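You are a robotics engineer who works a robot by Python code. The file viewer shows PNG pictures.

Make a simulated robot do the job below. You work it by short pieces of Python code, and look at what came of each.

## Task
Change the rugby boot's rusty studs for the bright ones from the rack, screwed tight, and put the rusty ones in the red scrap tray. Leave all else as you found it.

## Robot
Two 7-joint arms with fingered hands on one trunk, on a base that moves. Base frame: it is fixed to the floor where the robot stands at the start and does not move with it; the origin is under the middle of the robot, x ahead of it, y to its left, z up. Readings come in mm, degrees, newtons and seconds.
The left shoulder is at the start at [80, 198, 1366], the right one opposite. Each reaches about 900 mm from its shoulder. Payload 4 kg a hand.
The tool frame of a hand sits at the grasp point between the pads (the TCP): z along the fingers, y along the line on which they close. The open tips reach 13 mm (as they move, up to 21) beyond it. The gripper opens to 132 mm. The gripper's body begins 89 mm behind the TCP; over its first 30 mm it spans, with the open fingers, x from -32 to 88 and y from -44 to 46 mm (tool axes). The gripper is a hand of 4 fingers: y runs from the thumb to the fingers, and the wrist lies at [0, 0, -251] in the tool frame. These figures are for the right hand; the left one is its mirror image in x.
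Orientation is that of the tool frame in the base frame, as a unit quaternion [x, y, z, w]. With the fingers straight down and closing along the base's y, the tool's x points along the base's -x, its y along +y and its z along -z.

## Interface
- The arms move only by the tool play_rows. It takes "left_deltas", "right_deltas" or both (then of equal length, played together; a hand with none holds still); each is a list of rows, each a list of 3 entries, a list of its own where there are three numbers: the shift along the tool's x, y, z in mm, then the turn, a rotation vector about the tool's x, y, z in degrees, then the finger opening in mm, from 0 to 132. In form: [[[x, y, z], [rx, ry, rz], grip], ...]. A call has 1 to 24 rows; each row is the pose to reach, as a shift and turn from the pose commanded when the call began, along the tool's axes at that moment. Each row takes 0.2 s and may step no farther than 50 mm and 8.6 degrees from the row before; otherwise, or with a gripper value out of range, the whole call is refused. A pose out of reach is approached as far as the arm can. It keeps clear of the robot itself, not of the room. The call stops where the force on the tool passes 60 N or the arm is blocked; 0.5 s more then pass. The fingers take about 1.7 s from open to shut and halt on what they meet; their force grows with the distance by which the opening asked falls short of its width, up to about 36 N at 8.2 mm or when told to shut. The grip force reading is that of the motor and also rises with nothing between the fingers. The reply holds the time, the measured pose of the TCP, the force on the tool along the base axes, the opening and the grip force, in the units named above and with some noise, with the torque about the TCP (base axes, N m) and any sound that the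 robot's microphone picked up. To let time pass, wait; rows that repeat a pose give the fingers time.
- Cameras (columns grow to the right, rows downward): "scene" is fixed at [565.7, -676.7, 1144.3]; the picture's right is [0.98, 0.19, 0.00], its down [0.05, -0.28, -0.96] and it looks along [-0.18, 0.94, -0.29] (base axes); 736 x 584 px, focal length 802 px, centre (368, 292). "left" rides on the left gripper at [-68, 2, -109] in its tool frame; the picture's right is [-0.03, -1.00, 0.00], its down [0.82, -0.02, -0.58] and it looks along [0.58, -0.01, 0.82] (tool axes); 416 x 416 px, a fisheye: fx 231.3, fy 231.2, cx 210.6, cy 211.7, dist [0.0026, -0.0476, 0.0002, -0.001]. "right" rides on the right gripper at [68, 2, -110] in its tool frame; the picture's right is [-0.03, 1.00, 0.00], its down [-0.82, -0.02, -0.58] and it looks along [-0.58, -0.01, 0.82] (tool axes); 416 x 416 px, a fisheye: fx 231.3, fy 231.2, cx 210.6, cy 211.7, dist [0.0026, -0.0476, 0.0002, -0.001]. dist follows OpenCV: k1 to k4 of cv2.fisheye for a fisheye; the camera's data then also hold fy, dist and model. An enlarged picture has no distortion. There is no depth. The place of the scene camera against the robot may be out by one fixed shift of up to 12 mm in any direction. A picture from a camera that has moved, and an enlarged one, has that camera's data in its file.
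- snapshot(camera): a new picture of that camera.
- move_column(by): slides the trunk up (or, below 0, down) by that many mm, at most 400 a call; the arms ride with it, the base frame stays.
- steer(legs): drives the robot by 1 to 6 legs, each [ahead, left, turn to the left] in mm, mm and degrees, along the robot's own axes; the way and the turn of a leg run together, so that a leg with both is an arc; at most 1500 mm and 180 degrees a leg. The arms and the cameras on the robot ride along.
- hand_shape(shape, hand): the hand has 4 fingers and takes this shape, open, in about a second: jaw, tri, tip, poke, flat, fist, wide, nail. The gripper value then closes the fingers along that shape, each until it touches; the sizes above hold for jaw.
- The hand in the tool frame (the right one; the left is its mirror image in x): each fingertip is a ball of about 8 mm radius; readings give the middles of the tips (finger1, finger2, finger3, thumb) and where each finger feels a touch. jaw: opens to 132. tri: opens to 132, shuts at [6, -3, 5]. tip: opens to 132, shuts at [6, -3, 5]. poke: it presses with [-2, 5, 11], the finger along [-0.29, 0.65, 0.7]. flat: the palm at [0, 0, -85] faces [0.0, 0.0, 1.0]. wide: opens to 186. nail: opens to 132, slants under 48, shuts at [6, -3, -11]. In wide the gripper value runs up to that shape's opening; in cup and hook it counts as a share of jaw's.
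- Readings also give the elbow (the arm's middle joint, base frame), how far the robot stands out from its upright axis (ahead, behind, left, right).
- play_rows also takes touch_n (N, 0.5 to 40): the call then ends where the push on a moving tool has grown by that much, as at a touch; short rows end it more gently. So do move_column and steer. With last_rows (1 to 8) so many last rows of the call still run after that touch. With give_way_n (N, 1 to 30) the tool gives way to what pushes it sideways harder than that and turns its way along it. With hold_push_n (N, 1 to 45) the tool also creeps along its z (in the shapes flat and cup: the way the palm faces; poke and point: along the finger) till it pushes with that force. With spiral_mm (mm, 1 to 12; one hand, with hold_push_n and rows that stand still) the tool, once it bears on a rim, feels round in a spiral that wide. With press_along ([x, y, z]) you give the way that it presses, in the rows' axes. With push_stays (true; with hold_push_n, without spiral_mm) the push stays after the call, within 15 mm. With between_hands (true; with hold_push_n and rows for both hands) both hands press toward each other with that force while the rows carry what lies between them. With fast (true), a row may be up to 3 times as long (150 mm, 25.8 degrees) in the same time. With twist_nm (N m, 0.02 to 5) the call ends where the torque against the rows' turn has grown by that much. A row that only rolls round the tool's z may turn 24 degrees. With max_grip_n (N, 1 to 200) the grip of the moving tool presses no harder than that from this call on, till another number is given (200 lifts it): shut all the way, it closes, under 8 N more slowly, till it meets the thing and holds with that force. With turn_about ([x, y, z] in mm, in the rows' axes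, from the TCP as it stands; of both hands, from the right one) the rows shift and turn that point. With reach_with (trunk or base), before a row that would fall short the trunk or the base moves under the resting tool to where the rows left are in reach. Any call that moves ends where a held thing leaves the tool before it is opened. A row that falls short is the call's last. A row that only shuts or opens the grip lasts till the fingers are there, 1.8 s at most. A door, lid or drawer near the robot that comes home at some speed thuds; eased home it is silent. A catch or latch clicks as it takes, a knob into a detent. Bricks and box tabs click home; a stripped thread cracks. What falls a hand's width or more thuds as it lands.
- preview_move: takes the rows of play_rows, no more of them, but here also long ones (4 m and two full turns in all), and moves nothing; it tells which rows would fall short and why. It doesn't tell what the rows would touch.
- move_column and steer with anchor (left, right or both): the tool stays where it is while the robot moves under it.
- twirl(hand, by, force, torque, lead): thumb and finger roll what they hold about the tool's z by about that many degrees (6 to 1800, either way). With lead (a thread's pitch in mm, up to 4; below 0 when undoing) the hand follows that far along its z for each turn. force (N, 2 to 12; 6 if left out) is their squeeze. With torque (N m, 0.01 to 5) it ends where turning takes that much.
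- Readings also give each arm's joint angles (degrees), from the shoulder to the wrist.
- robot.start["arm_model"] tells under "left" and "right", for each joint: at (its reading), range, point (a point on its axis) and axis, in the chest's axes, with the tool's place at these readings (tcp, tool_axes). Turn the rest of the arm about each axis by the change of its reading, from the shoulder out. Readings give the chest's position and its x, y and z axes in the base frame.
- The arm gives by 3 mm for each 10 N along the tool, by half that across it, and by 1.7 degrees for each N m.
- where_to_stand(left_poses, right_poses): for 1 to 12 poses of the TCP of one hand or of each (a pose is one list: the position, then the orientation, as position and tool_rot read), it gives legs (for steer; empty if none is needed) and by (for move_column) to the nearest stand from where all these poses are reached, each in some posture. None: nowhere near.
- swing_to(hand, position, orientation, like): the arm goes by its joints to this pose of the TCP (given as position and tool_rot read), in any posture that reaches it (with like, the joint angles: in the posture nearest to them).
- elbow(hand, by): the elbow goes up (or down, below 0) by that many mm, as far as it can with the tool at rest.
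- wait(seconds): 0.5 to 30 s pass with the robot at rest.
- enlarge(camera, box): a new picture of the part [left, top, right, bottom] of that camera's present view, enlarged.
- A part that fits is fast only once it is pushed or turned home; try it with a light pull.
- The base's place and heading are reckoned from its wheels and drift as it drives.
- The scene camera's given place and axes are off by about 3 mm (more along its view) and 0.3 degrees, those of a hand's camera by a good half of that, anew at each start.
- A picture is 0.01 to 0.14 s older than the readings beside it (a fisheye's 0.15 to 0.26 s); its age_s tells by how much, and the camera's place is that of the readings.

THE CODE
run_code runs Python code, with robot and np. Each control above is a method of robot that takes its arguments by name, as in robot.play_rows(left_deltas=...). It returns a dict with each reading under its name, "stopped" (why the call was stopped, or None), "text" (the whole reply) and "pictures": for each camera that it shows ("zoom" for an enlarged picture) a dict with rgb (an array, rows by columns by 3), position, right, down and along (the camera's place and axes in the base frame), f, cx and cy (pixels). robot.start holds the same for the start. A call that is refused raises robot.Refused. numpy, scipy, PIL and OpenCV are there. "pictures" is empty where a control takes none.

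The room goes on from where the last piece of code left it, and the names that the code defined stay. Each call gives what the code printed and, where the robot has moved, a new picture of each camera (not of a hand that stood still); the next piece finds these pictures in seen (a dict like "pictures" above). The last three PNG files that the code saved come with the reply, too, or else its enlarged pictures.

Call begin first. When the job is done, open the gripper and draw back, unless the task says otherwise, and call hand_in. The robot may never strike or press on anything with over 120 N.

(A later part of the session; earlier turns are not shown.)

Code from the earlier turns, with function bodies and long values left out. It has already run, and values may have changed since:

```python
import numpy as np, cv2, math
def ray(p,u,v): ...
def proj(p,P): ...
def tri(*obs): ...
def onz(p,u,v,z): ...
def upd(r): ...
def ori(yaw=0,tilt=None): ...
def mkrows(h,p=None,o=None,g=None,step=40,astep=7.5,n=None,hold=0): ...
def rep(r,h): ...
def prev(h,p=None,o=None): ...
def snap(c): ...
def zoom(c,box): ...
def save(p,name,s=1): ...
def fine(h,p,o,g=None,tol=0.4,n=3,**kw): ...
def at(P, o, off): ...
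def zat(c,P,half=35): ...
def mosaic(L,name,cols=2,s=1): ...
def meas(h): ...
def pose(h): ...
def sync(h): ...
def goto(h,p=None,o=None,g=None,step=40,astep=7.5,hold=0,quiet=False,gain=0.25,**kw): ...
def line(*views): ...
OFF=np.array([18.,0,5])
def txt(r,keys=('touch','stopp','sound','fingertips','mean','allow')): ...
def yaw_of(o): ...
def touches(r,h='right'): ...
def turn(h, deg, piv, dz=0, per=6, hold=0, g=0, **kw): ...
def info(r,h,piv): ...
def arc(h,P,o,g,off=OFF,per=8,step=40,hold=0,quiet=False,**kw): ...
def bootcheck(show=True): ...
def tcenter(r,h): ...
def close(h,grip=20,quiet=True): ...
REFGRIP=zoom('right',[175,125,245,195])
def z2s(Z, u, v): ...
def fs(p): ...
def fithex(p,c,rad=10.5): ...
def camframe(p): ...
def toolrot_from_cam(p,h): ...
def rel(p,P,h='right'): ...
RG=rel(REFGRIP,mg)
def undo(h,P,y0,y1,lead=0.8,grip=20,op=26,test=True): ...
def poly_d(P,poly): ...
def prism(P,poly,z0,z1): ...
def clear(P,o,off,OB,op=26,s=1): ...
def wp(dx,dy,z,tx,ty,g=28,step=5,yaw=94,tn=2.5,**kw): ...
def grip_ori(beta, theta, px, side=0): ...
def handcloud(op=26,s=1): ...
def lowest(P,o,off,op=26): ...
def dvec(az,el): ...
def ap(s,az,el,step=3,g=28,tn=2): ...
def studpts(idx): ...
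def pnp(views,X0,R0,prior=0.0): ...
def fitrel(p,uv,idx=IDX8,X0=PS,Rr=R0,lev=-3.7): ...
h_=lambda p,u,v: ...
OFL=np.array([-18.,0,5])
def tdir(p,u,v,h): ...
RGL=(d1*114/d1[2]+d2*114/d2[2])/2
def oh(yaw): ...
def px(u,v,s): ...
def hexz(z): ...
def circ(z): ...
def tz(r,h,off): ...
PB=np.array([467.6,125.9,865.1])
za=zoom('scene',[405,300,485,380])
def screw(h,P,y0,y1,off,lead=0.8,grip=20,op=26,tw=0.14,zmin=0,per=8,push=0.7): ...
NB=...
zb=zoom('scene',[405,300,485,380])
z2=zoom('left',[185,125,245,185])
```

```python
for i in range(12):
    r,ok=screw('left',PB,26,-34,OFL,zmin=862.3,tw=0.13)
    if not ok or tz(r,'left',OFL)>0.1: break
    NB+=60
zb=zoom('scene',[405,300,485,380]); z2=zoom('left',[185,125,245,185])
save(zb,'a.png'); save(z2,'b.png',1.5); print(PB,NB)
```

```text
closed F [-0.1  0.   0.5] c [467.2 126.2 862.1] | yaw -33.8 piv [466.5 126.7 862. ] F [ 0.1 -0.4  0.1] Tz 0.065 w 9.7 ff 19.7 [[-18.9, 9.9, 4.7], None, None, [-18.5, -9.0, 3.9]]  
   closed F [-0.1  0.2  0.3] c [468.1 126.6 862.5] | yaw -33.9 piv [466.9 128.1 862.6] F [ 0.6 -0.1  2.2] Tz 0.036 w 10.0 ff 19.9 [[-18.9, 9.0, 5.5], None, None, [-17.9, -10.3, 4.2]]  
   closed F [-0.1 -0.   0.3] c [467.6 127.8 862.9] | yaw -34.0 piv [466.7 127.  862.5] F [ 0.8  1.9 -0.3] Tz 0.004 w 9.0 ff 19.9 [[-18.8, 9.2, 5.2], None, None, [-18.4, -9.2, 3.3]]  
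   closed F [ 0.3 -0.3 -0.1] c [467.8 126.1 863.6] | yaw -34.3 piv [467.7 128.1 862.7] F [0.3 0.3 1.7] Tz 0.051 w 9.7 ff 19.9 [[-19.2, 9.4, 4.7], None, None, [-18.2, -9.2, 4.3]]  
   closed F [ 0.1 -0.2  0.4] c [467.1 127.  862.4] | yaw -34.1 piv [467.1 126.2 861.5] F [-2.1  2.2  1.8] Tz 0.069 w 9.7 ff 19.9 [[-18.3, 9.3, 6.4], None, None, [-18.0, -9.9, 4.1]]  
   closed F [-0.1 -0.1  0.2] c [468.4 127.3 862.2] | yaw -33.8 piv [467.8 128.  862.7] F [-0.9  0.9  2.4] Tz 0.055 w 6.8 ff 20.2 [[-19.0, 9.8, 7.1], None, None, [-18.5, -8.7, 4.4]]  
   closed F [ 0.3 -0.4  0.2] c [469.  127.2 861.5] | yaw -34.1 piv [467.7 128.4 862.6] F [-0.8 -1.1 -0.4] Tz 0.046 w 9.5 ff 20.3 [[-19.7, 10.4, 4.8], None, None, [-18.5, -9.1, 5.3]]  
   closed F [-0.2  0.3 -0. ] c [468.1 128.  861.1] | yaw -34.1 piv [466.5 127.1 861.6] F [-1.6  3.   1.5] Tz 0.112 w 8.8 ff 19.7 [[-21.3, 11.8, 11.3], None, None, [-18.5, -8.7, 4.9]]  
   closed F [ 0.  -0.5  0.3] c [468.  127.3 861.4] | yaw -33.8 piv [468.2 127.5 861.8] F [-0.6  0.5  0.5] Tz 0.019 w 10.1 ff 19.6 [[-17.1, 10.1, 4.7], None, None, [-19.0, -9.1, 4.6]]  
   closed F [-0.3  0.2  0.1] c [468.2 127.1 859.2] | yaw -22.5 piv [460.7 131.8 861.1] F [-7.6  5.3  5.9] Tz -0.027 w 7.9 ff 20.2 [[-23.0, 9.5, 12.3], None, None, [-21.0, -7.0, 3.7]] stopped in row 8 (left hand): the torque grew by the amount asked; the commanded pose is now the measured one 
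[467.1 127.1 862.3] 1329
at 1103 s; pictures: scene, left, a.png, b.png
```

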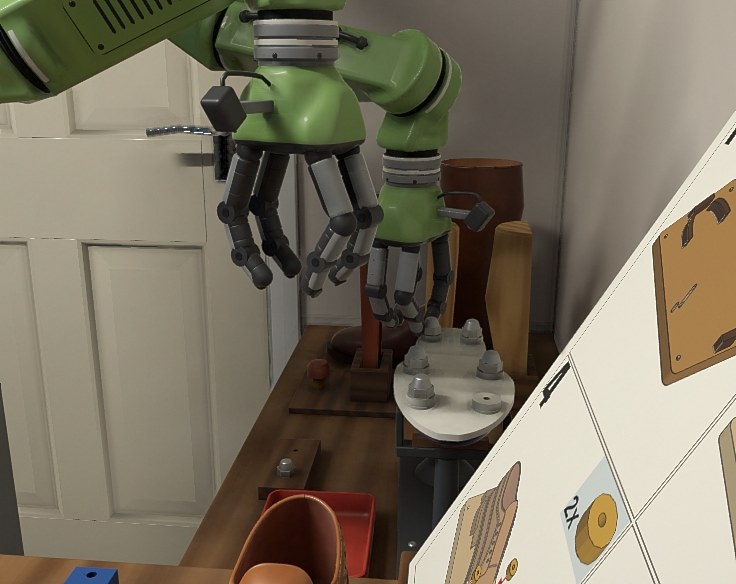

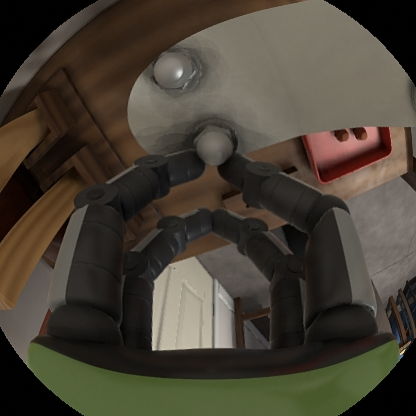

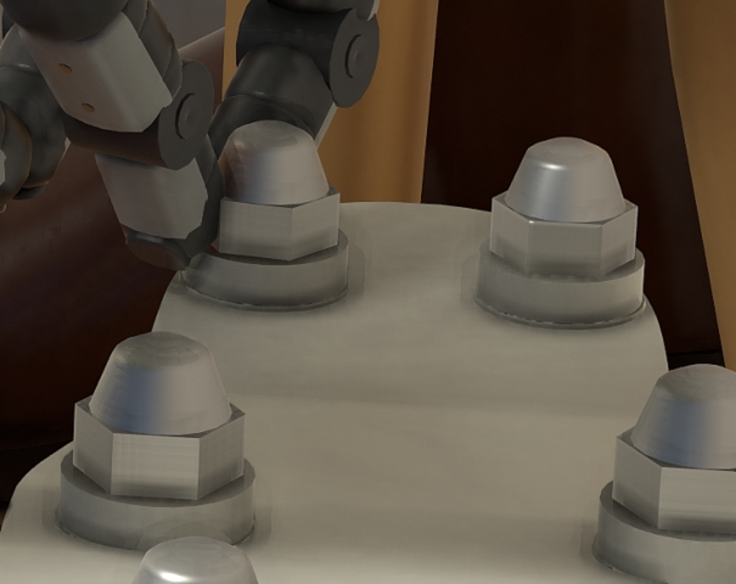

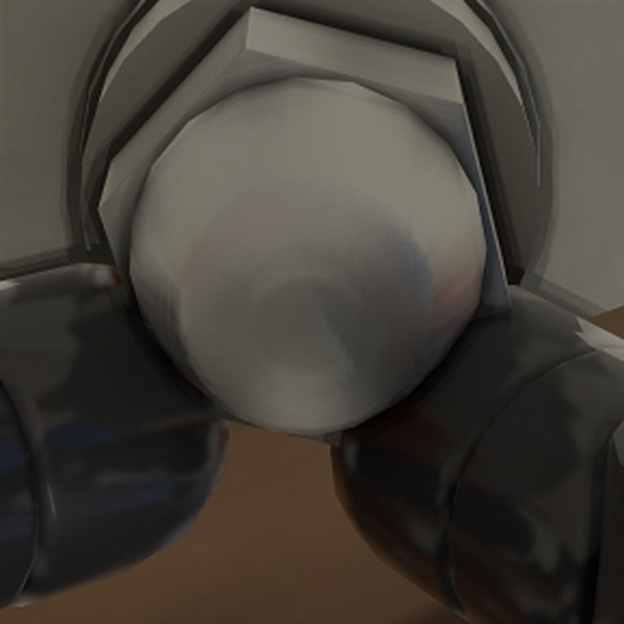

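```python
r=arc('left',None,None,26,off=OFL,hold=3)
r=arc('left',[467.4,127.1,863.5],None,26,off=OFL,step=2,hold=2,touch_n=4)
bootcheck(False)
zb=zoom('scene',[405,300,485,380]); z2=zoom('left',[185,125,245,185])
save(zb,'a.png'); save(z2,'b.png',2.2)
```

```text
yaw -22.5 piv [460.8 131.5 860.2] F [-3.2  1.8  0.4] Tz 0.011 w 25.6 ff 0.1 None  
yaw -21.9 piv [469.1 125.8 861.4] F [ 0.3  0.4 -0.1] Tz 0.022 w 25.6 ff 0.0 None  
[('frontb', -1.0, -0.25, 0.92), ('midn', -0.5, 0.0, 0.81), ('heelL', -6.75, 7.5, 0.62), ('toe', -0.75, 0.0, 1.0), ('stand', 0.0, 0.0, 0.93)] (1 px = 0.8 mm)
at 1106 s; pictures: scene, left, a.png, b.png
```

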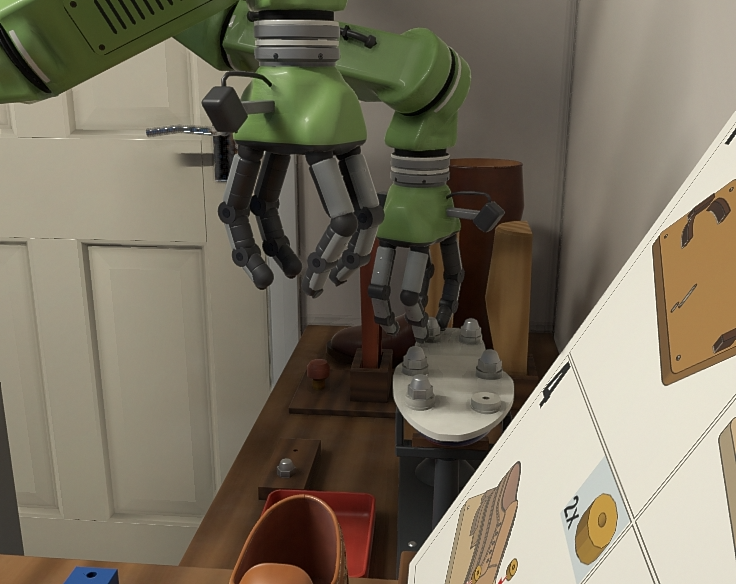

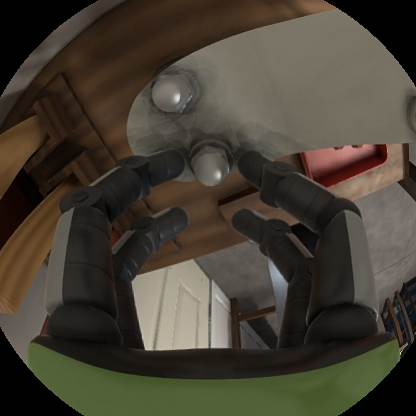

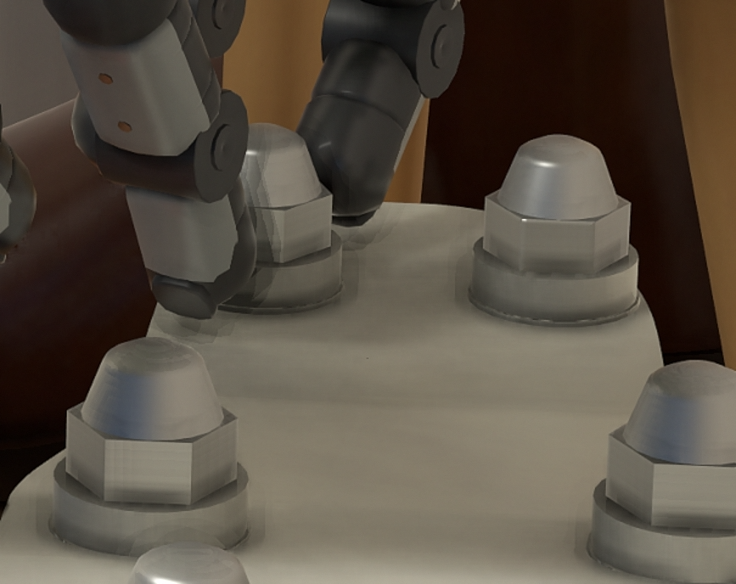

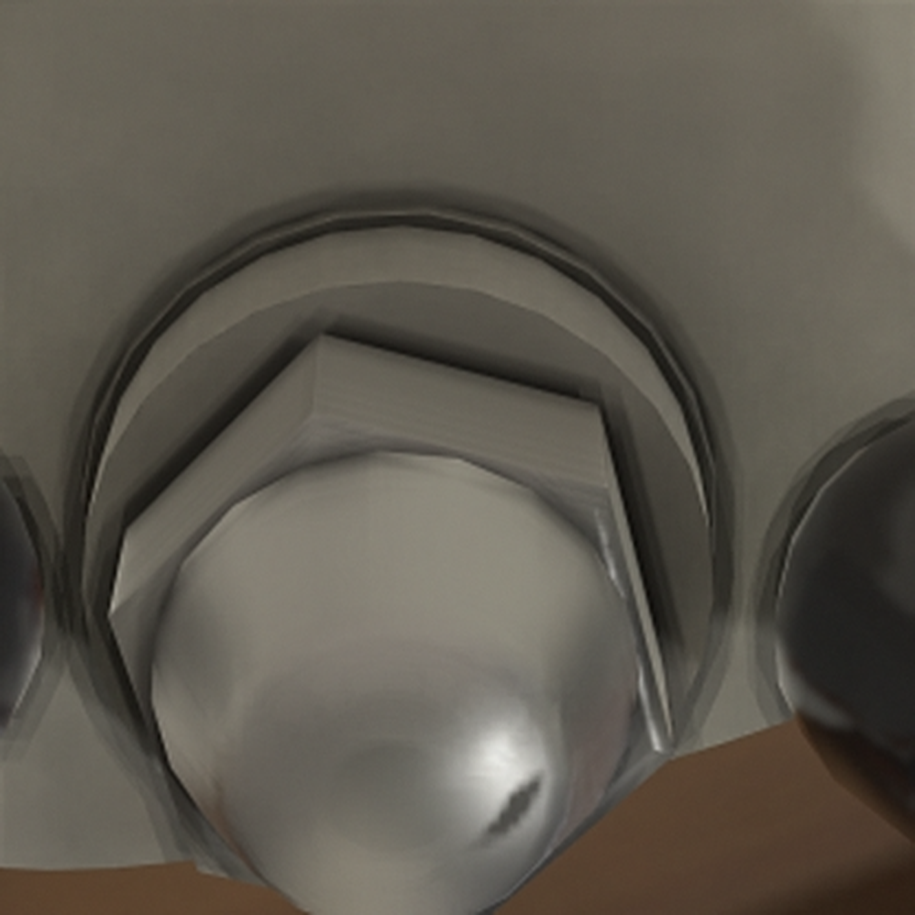

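```python
print(RG,RGL,REFGRIP)
r=arc('left',[467.8,126.8,863.5],ori(-7),26,off=OFL,step=2,hold=3,touch_n=4)
z2=zoom('left',[183,130,247,194]); save(z2,'b.png',2.2)
zb=zoom('scene',[405,305,455,355]); save(zb,'a.png')
```

```text
[-51.   -1.8 112.1] [ 49.   -2.1 114. ] {'position': array([ 493.2,  -88.9, 1086. ]), 'right': array([-0.4,  0.9, -0. ]), 'down': array([0.7, 0.3, 0.6]), 'along': array([ 0.5,  0.2, -0.8]), 'f': 1279.3, 'cx': 211.5, 'cy': 508.3, 'age_s': 0.174, 'rgb': array([[[108,  75,  52],
        [109,  77,  52],
        [110,  77,  53],
        ...,
        [213, 200, 182],
        [214, 202, 183],
        [212, 200, 181]],

       [[108,  74,  51],
        [109,  76,  52],
        [110,  77,  52],
        ...,
        [214, 201, 183],
        [214, 201, 183],
        [213, 200, 182]],

       [[108,  75,  53],
        [109,  75,  53],
        [111,  77,  53],
        ...,
        [213, 200, 182],
        [212, 199, 181],
        [212, 199, 181]],

       ...,

       [[ 47,  41,  37],
        [ 48,  42,  36],
        [ 50,  44,  38],
        ...,
        [109,  96,  84],
        [108,  95,  83],
        [107,  94,  82]],

       [[ 47,  42,  37],
        [ 47,  43,  37],
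        [ 49,  44,  38],
        ...,
        [109,  96,  84],
        [108,  95,  82],
        [108,  96,  84]],

       [[ 46,  42,  37],
        [ 48,  44,  38],
        [ 49,  45,  38],
        ...,
        [110,  96,  84],
        [108,  96,  83],
        [106,  95,  84]]], shape=(416, 416, 3), dtype=uint8)}
yaw -6.5 piv [469.6 127.6 863.8] F [ 0.2  0.4 -0.1] Tz -0.007 w 25.6 ff 0.0 None
at 1108 s; pictures: scene, left, b.png, a.png
```

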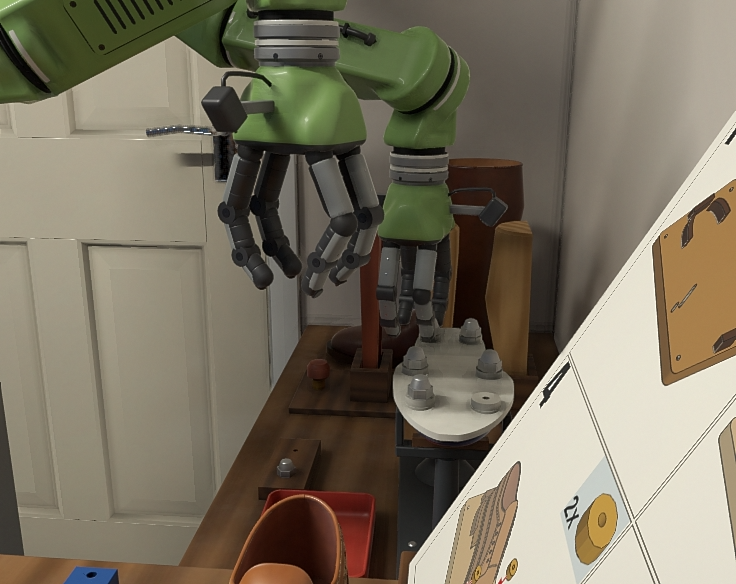

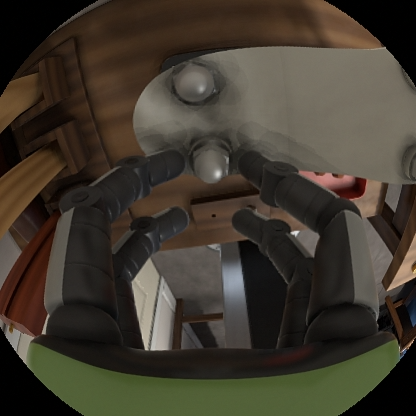

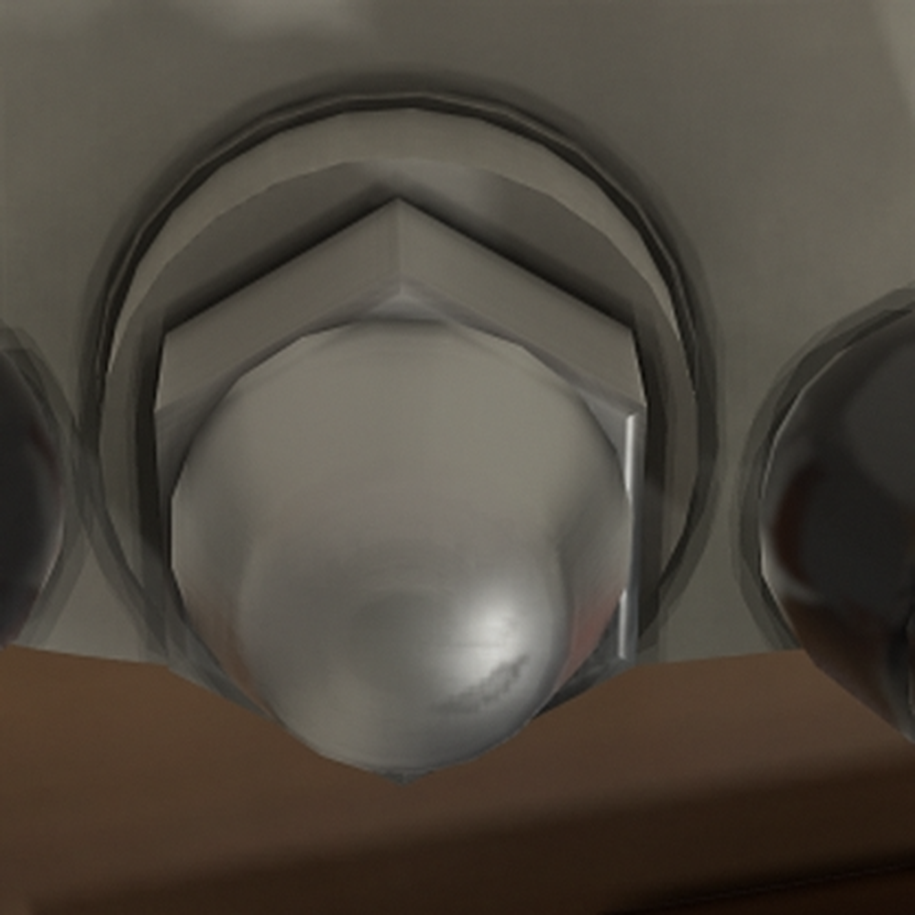

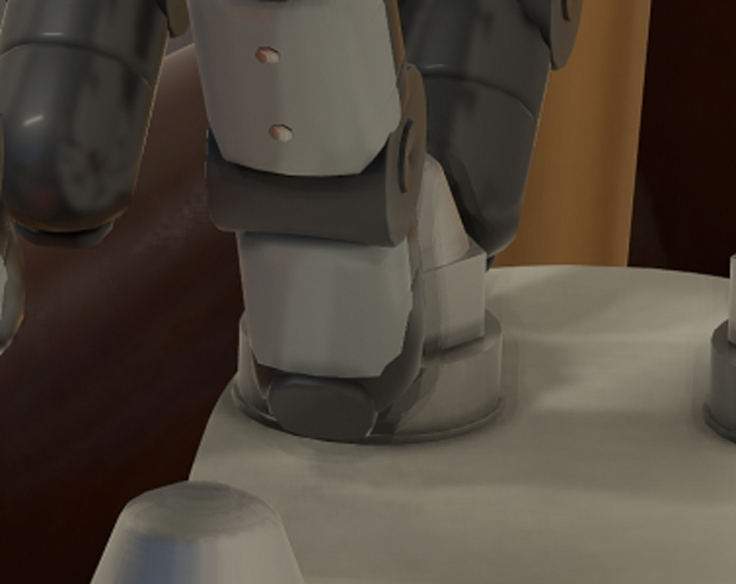

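```python
c=[px(*q,2.2) for q in [(402,283),(645,406),(637,657),(407,785),(168,660),(155,411)]]
m,a=fithex(z2,c)
print(rel(z2,m,'left'), rel(z2,m,'left')-RGL, z2['position'])
# fingertip inner extreme points
for q in [(64,505),(761,515)]:
    o,d=ray(z2,*px(*q,2.2)); X=o+d*np.linalg.norm(m-o); print(rel(z2,X,'left'))
```

```text
hex centre [469.7 125.5 866.3] corner angle 55.3 radii [10.1 10.6 10.5 10.7 10.5 10.6]
[ 49.7  -1.4 110.8] [ 0.7  0.7 -3.2] [519.4 122.1 977.1]
[ 48.5  11.6 110.7]
[ 48.2 -15.  110.5]
at 1108 s; pictures: none, as the robot has not moved
```

```python
PB=np.array([467.4,127.2,864.0])
r=arc('left',PB,ori(-5),26,off=OFL,step=2,hold=2,quiet=True)
r=close('left',30); print(info(r,'left',OFL))
def tzm(h,off,n=3):
    T=[];F=[]
    for i in range(n):
        r=upd(robot.wait(seconds=0.5)); pm,om=meas(h); f=np.array(r[h+'_mean force'])
        T.append((np.array(r[h+'_torque'])+np.cross(-om.apply(off)/1000,f))[2]); F.append(f)
    return np.mean(T),np.mean(F,0)
print('%.3f'%tzm('left',OFL)[0])
z0=zoom('left',[183,130,247,194])
L=[z0]
for y in (-8,-11,-14):
    r=arc('left',PB+[0,0,-0.3],ori(y),0,off=OFL,per=1.5,hold=2)
    t,F=tzm('left',OFL); print('   T %.3f'%t,F)
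    L.append(zoom('left',[183,130,247,194]))
    if t>0.27 or np.linalg.norm(F)>6: break
mosaic(L,'a.png',cols=2,s=1.3)
```

```text
yaw -4.6 piv [468.5 126.7 863. ] F [-0.  -0.4  0.1] Tz 0.008 w 9.0 ff 30.0 [[-18.4, 9.6, 5.1], None, None, [-18.5, -7.8, 3.9]]  
-0.008
yaw -7.5 piv [469.1 126.6 861.5] F [ 0.4 -1.3 -0. ] Tz 0.092 w 9.0 ff 29.5 [[-18.8, 10.5, 5.3], None, None, [-18.7, -8.0, 3.5]]  
   T 0.059 [ 0.4 -1.7 -0.1]
yaw -10.7 piv [467.9 126.5 862.7] F [ 0.2 -0.8 -0.3] Tz 0.104 w 9.0 ff 29.7 [[-18.6, 9.8, 3.5], None, None, [-18.9, -8.8, 3.6]]  
   T 0.107 [ 0.  -1.4  0. ]
yaw -13.7 piv [469.  125.8 862.8] F [-0.3 -0.3 -0.2] Tz 0.116 w 9.0 ff 29.4 [[-17.9, 9.3, 4.0], None, None, [-18.8, -8.7, 4.6]]  
   T 0.132 [-0.2  0.1 -0.2]
at 1120 s; pictures: scene, left, a.png
```

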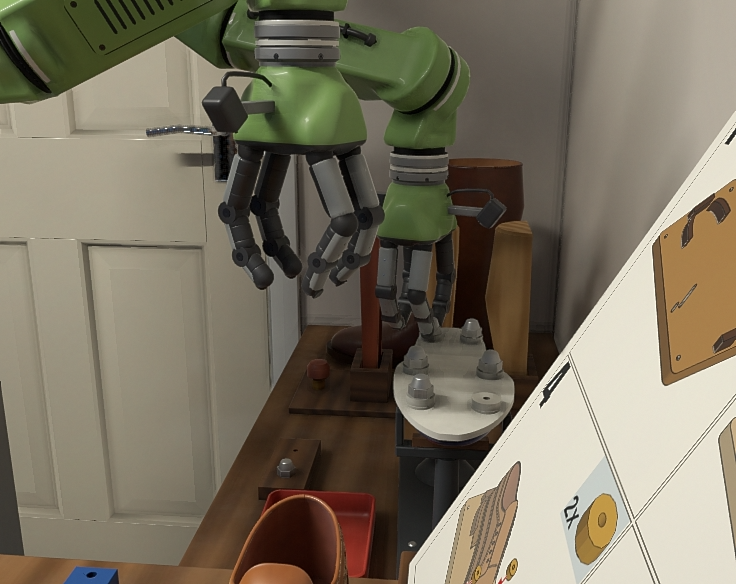

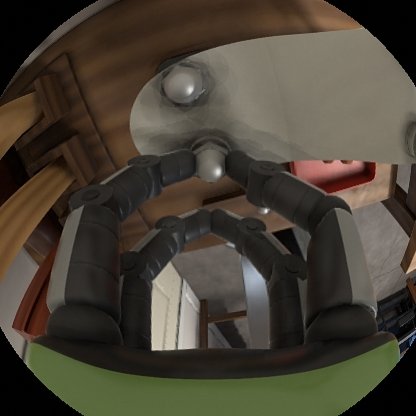

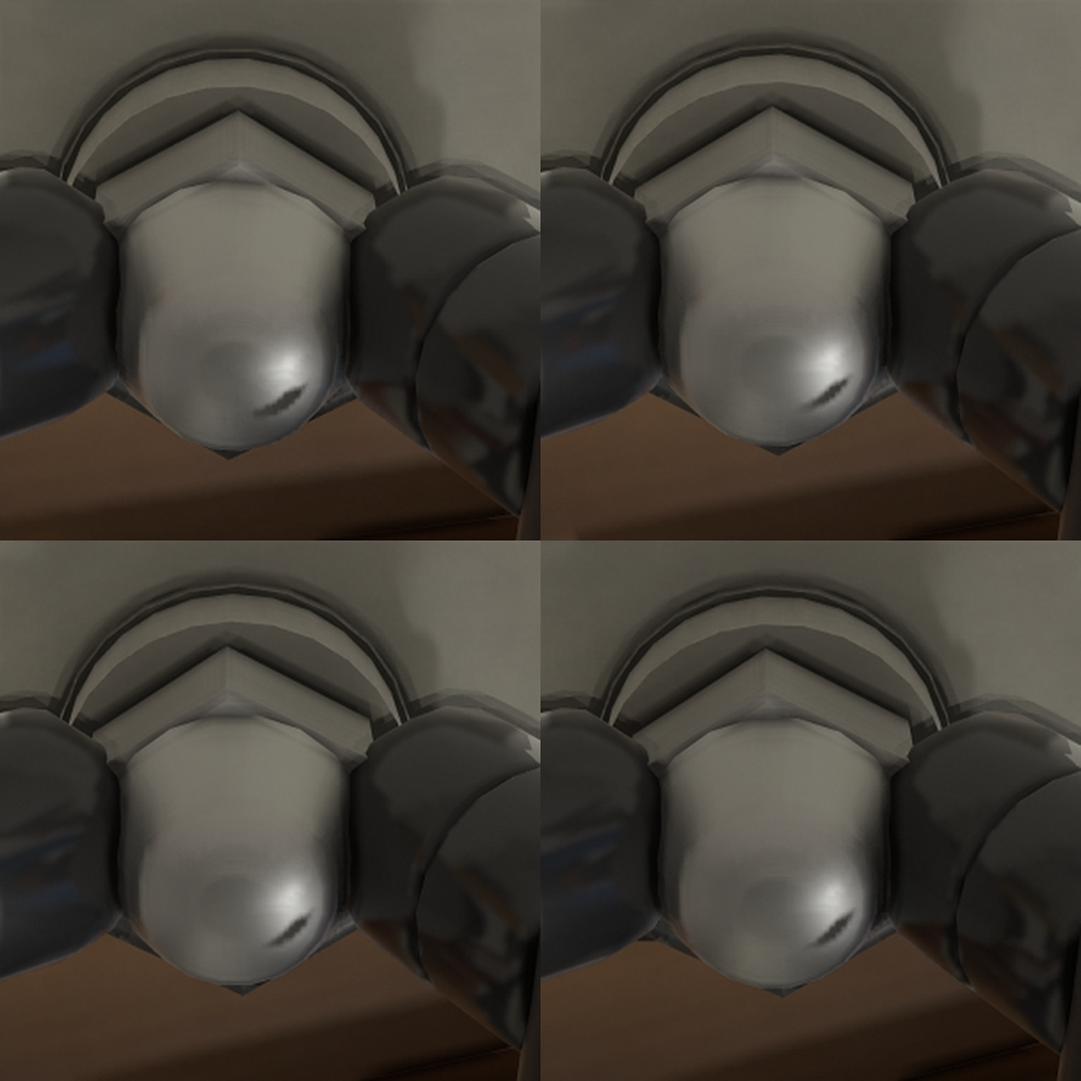

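```python
L=[]
for y in (-17,-20,-23,-26,-29,-32):
    r=arc('left',PB+[0,0,-0.3],ori(y),0,off=OFL,per=1.5,hold=2)
    t,F=tzm('left',OFL); print('   T %.3f'%t,F)
    L.append(zoom('left',[183,130,247,194]))
    if t>0.27 or np.linalg.norm(F)>5: break
mosaic(L,'a.png',cols=3,s=1.1)
```

```text
yaw -16.6 piv [468.4 127.2 862.3] F [-1.6 -1.   0. ] Tz 0.106 w 9.0 ff 30.8 [[-19.2, 10.1, 4.7], None, None, [-18.2, -8.2, 3.9]]  
   T 0.154 [-1.5 -1.9  0.3]
yaw -19.3 piv [468.9 127.3 861.8] F [-1.  -1.   0.1] Tz 0.174 w 9.0 ff 30.0 [[-19.0, 10.1, 3.3], None, None, [-18.8, -7.8, 3.7]]  
   T 0.171 [-2.4 -0.2 -0.3]
yaw -22.4 piv [468.4 125.6 862.6] F [-1.3 -0.8 -0.2] Tz 0.182 w 9.1 ff 30.1 [[-19.1, 9.5, 3.7], None, None, [-18.5, -8.0, 3.7]]  
   T 0.187 [-0.7 -0.5  0.2]
yaw -25.3 piv [468.9 127.1 862.9] F [ 0.8 -1.3  0.1] Tz 0.194 w 9.1 ff 30.1 [[-18.3, 10.2, 3.7], None, None, [-18.4, -7.1, 3.6]]  
   T 0.186 [ 1.1 -1.3  0. ]
yaw -28.5 piv [469.5 126.8 862.6] F [ 0.3  0.5 -0. ] Tz 0.239 w 9.0 ff 30.3 [[-18.5, 9.3, 4.1], None, None, [-18.0, -7.8, 3.7]]  
   T 0.205 [ 0.3  0.6 -0. ]
yaw -31.6 piv [468.  126.4 862.8] F [ 0.4  1.2 -0.4] Tz 0.237 w 9.0 ff 30.5 [[-19.4, 10.7, 4.4], None, None, [-17.7, -7.8, 3.3]]  
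   T 0.216 [ 0.5  1.  -0.1]
at 1138 s; pictures: scene, left, a.png
```

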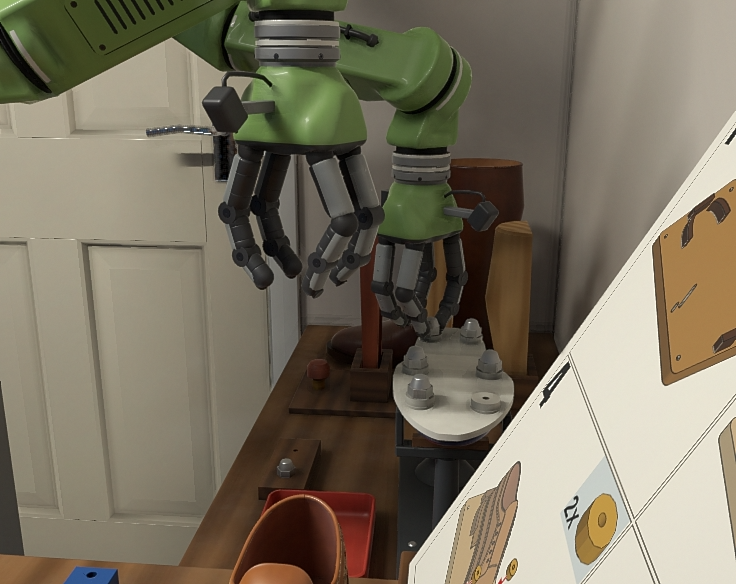

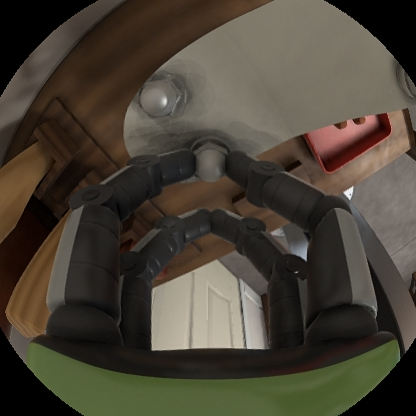

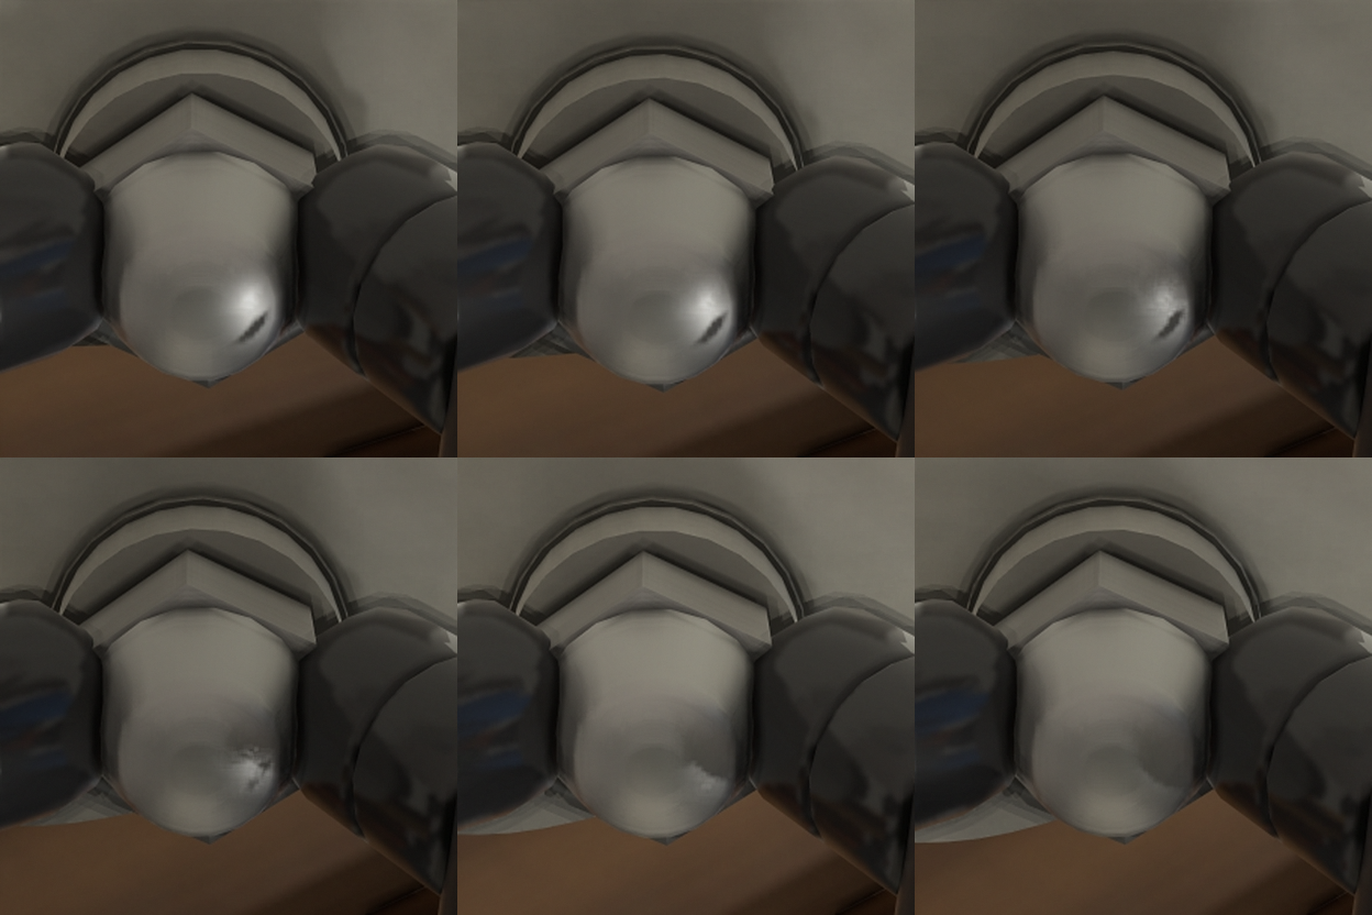

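```python
L=[]
for y in (-35,-38,-41,-44,-47,-50):
    r=arc('left',PB+[0,0,-0.3],ori(y),0,off=OFL,per=1.5,hold=2)
    t,F=tzm('left',OFL); print('   T %.3f'%t,F)
    L.append(zoom('left',[183,130,247,194]))
    if t>0.30 or np.linalg.norm(F)>5: break
mosaic(L,'a.png',cols=3,s=1.1)
```

```text
yaw -34.3 piv [468.6 126.2 863.5] F [ 0.3  1.2 -1.1] Tz 0.259 w 9.0 ff 30.0 [[-19.8, 10.2, 4.4], None, None, [-17.8, -7.6, 3.9]]  
   T 0.276 [ 0.4  1.4 -0.7]
yaw -37.2 piv [469.8 126.6 863. ] F [-0.3  0.8 -0.2] Tz 0.342 w 9.1 ff 30.0 [[-19.1, 9.7, 5.4], None, None, [-18.8, -9.3, 3.9]]  
   T 0.335 [-0.1  0.9 -0.1]
at 1144 s; pictures: scene, left, a.png
```

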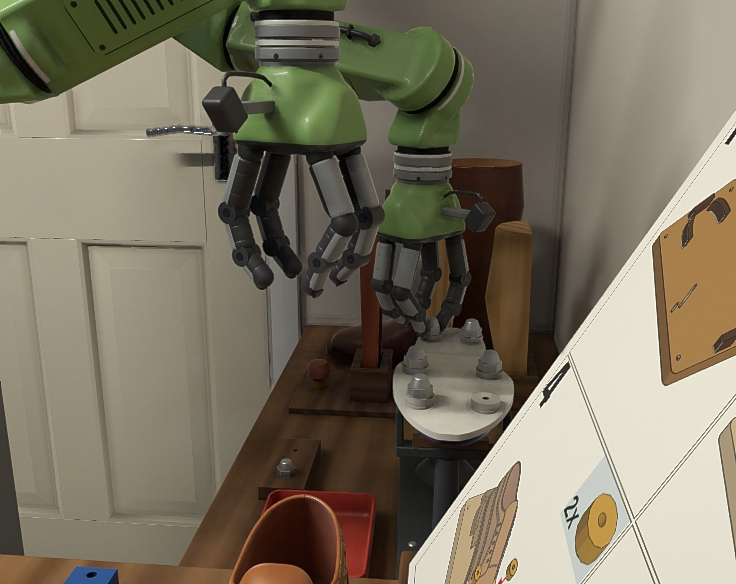

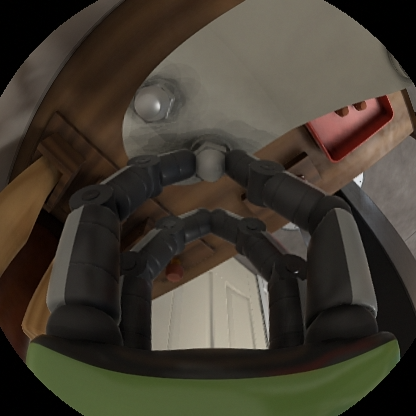

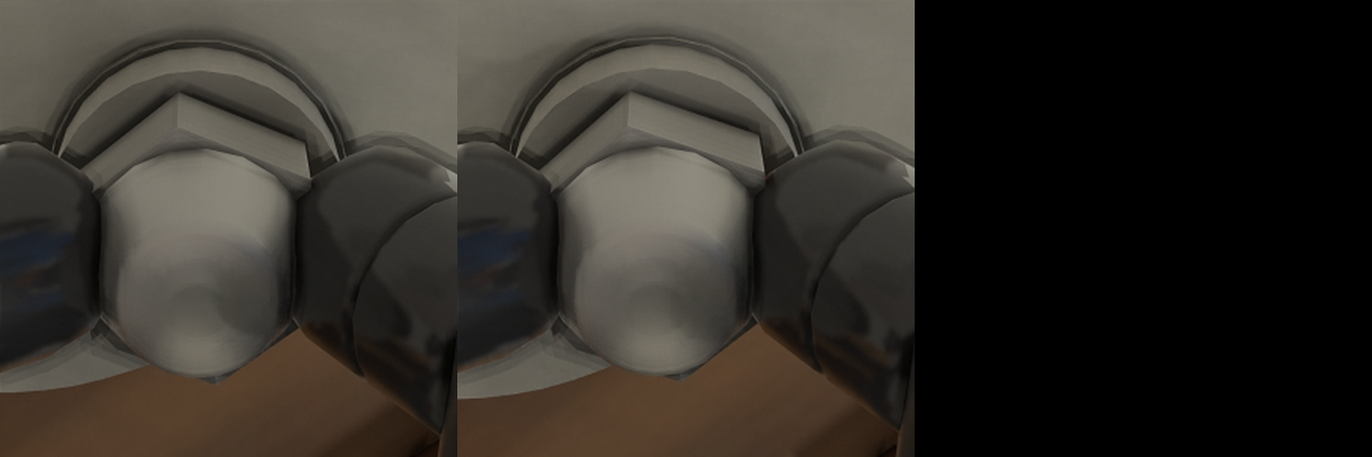

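```python
r=arc('left',PB+[0,0,-0.3],ori(-28),0,off=OFL,per=2,hold=2)
r=arc('left',None,None,28,off=OFL,hold=3)
z2=zoom('left',[183,130,247,194])
r=arc('left',PB+[0,0,45],None,28,off=OFL,step=6,hold=1,touch_n=5)
bootcheck(False)
zb=zoom('scene',[405,300,485,380]); save(zb,'a.png',1.4); save(z2,'b.png',2.2)
```

```text
yaw -27.7 piv [469.1 126.4 864. ] F [ 1.5 -1.1 -0.3] Tz 0.115 w 9.1 ff 30.0 [[-18.7, 9.9, 3.4], None, None, [-18.1, -8.6, 4.3]]  
yaw -27.7 piv [468.9 126.5 864.5] F [ 0.1 -0.  -0.7] Tz -0.010 w 28.8 ff 0.0 None  
yaw -27.9 piv [468.9 126.5 908.8] F [ 0.4 -0.7  0.3] Tz -0.012 w 28.8 ff 0.1 None  
[('frontb', -1.25, -1.0, 0.93), ('midn', 0.0, -0.75, 0.95), ('heelL', 0.5, 0.0, 0.96), ('toe', -0.75, -0.25, 1.0), ('stand', 0.0, 0.0, 0.93)] (1 px = 0.8 mm)
at 1151 s; pictures: scene, left, a.png, b.png
```

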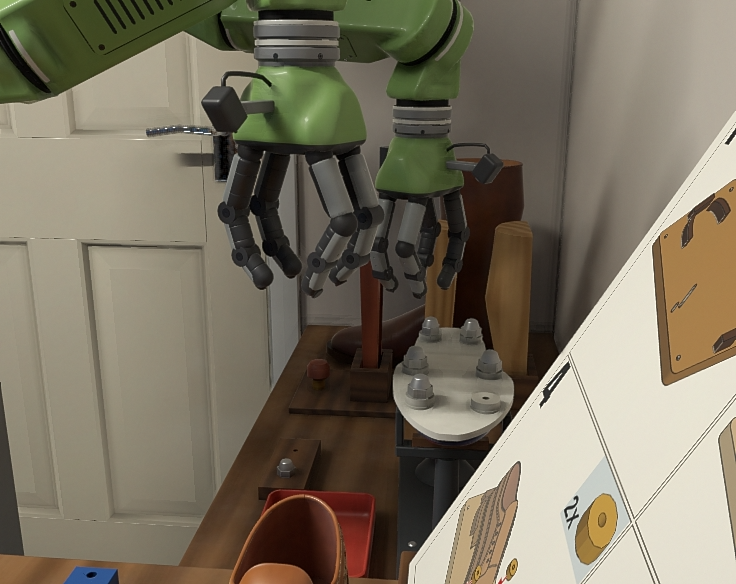

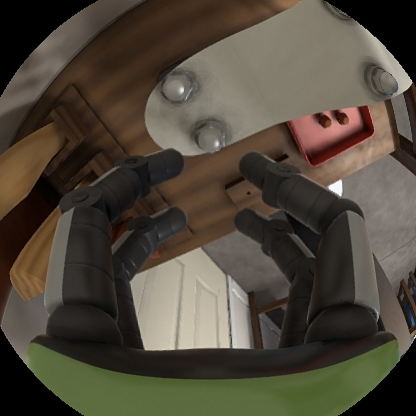

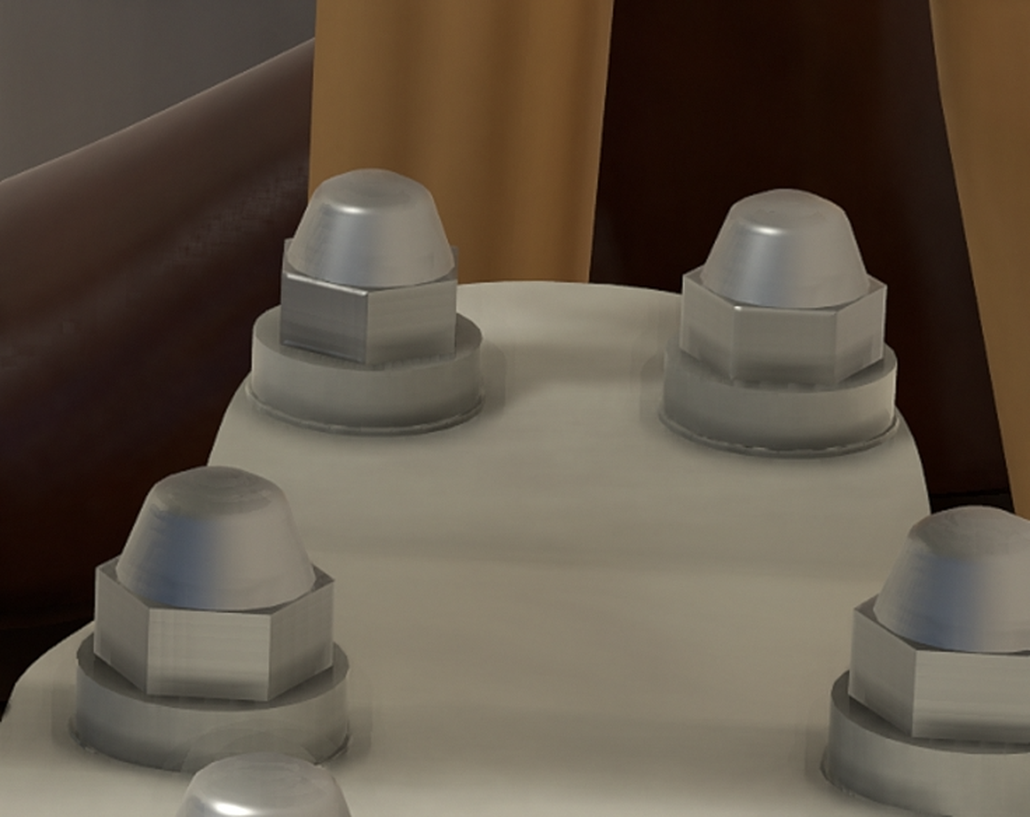

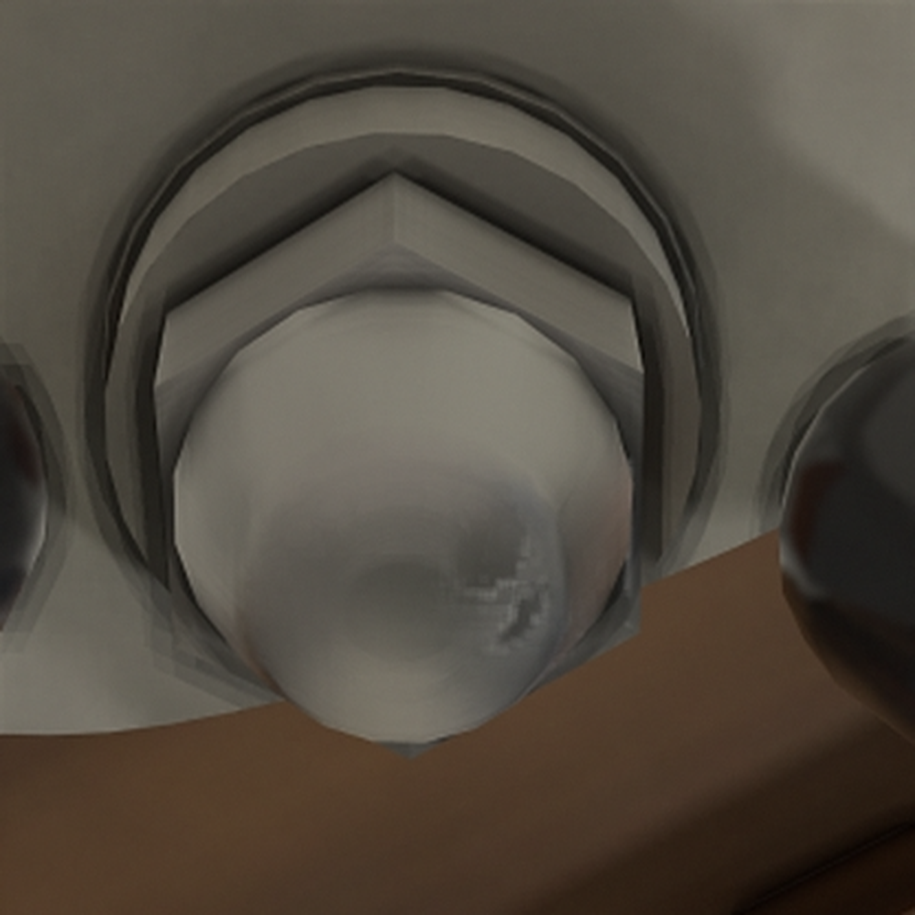

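```python
r=arc('left',[468,127,1005],ori(-30),28,off=OFL,step=25,touch_n=8)
r=arc('left',[440,222,1010],ori(-30),28,off=OFL,step=25,touch_n=8)
r=arc('left',[400,340,1020],ori(-30),28,off=OFL,step=25,touch_n=8)
print(r['left_joint angles'],r['left_elbow'],r['chest position'])
sync('right'); print(pose('right')[0])
```

```text
yaw -29.8 piv [ 468.9  127.8 1005.4] F [0.4 1.  0.2] Tz 0.011 w 28.8 ff 0.2 None  
yaw -29.8 piv [ 438.5  221.3 1007.8] F [ 0.2  0.4 -0.1] Tz -0.038 w 28.8 ff 0.2 None  
yaw -29.8 piv [ 435.1  229.3 1009.8] F [0.1 0.3 0.1] Tz 0.004 w 28.8 ff 0.1 None stopped in row 1 (left hand): the arm was blocked (arm near the robot's body); the commanded pose is now the measured one 
[7.1, -43.8, 96.3, 54.4, 51.4, -136.3, 104.4] [117.6, 202.9, 1212.1] [2.1, 0.1, 1407.5]
[ 396.4 -113.6  984.4]
at 1161 s; pictures: scene, left
```

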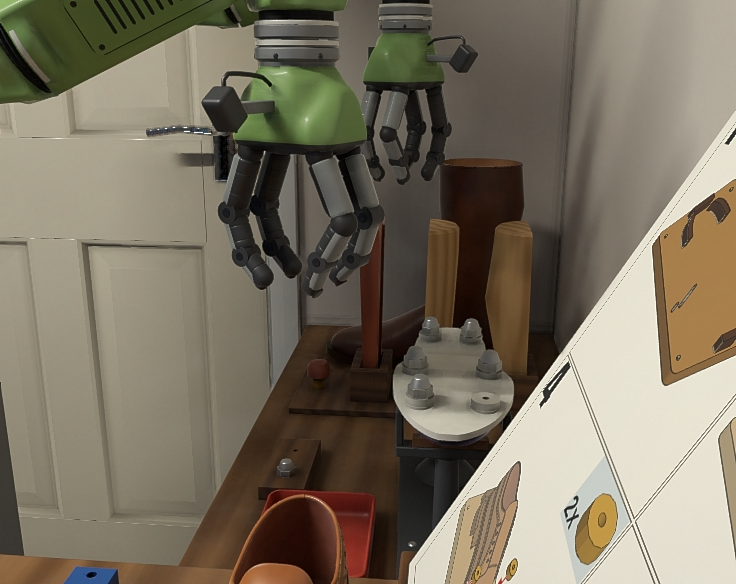

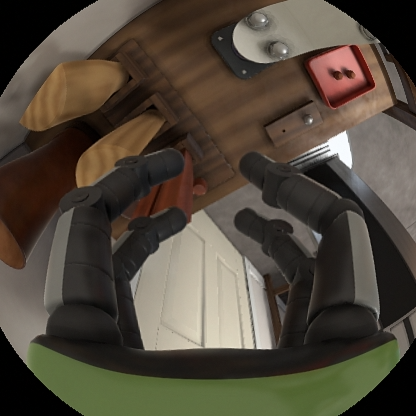

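```python
for P,y in [([470,330,1030],-30),([470,330,1030],0),([480,330,1040],-30),([440,340,1020],0),([400,340,1020],20)]:
    print(P,y); prev('left',at(P,ori(y),OFL),ori(y))
```

```text
[470, 330, 1030] -30
every row is in reach
left fingertips at the last pose, as now bent (base frame): [[481.0, 350.0, 1030.0], [450.0, 368.0, 1029.0], [428.0, 330.0, 1029.0], [459.0, 312.0, 1030.0]]
[470, 330, 1030] 0
every row is in reach
left fingertips at the last pose, as now bent (base frame): [[470.0, 353.0, 1030.0], [434.0, 353.0, 1029.0], [434.0, 309.0, 1030.0], [470.0, 309.0, 1030.0]]
[480, 330, 1040] -30
every row is in reach
left fingertips at the last pose, as now bent (base frame): [[491.0, 350.0, 1040.0], [460.0, 368.0, 1040.0], [438.0, 330.0, 1040.0], [469.0, 312.0, 1040.0]]
[440, 340, 1020] 0
every row is in reach
left fingertips at the last pose, as now bent (base frame): [[440.0, 363.0, 1019.0], [404.0, 363.0, 1019.0], [404.0, 319.0, 1019.0], [440.0, 319.0, 1019.0]]
[400, 340, 1020] 20
every row is in reach
left fingertips at the last pose, as now bent (base frame): [[392.0, 361.0, 1019.0], [358.0, 349.0, 1019.0], [373.0, 308.0, 1019.0], [407.0, 320.0, 1019.0]]
at 1161 s; pictures: scene
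```

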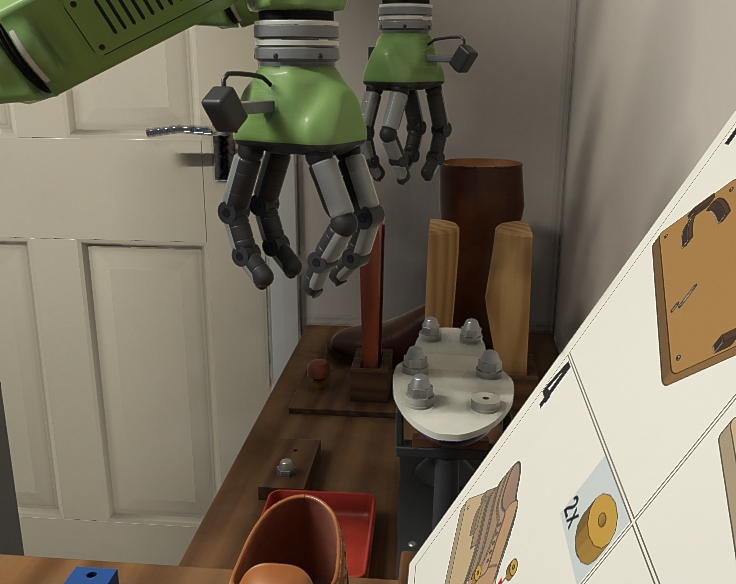

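```python
r=arc('left',[475,260,1025],ori(-20),28,off=OFL,step=20,touch_n=8)
r=arc('left',[460,345,1030],ori(0),28,off=OFL,step=20,touch_n=8)
print(r['left_joint angles'],r['left_elbow'],r['chest position'])
sync('right')
prev('right',at([317,78,900],ori(69),OFF),ori(69))
prev('right',at([317,78,703],ori(69),OFF),ori(69))
print(r['right_joint angles'],r['right_elbow'])
```

```text
yaw -20.0 piv [ 474.7  259.5 1024.9] F [ 0.3 -0.2 -0.5] Tz 0.022 w 28.8 ff 0.1 None  
yaw -0.1 piv [ 460.3  346.9 1029.2] F [ 0.8 -0.4 -0.6] Tz 0.017 w 28.8 ff 0.0 None  
[22.6, -28.7, 96.3, 39.9, 52.3, -137.3, 119.3] [164.7, 230.0, 1226.9] [1.7, 0.2, 1407.6]
every row is in reach
right fingertips at the last pose, as now bent (base frame): [[296.0, 87.0, 900.0], [309.0, 120.0, 900.0], [349.0, 105.0, 900.0], [338.0, 71.0, 900.0]]
every row is in reach
right fingertips at the last pose, as now bent (base frame): [[296.0, 86.0, 703.0], [309.0, 120.0, 703.0], [350.0, 105.0, 703.0], [338.0, 71.0, 703.0]]
[-15.2, -29.6, 60.9, 84.4, 112.6, 156.2, -32.3] [114.8, -188.5, 1136.8]
at 1167 s; pictures: scene, left
```

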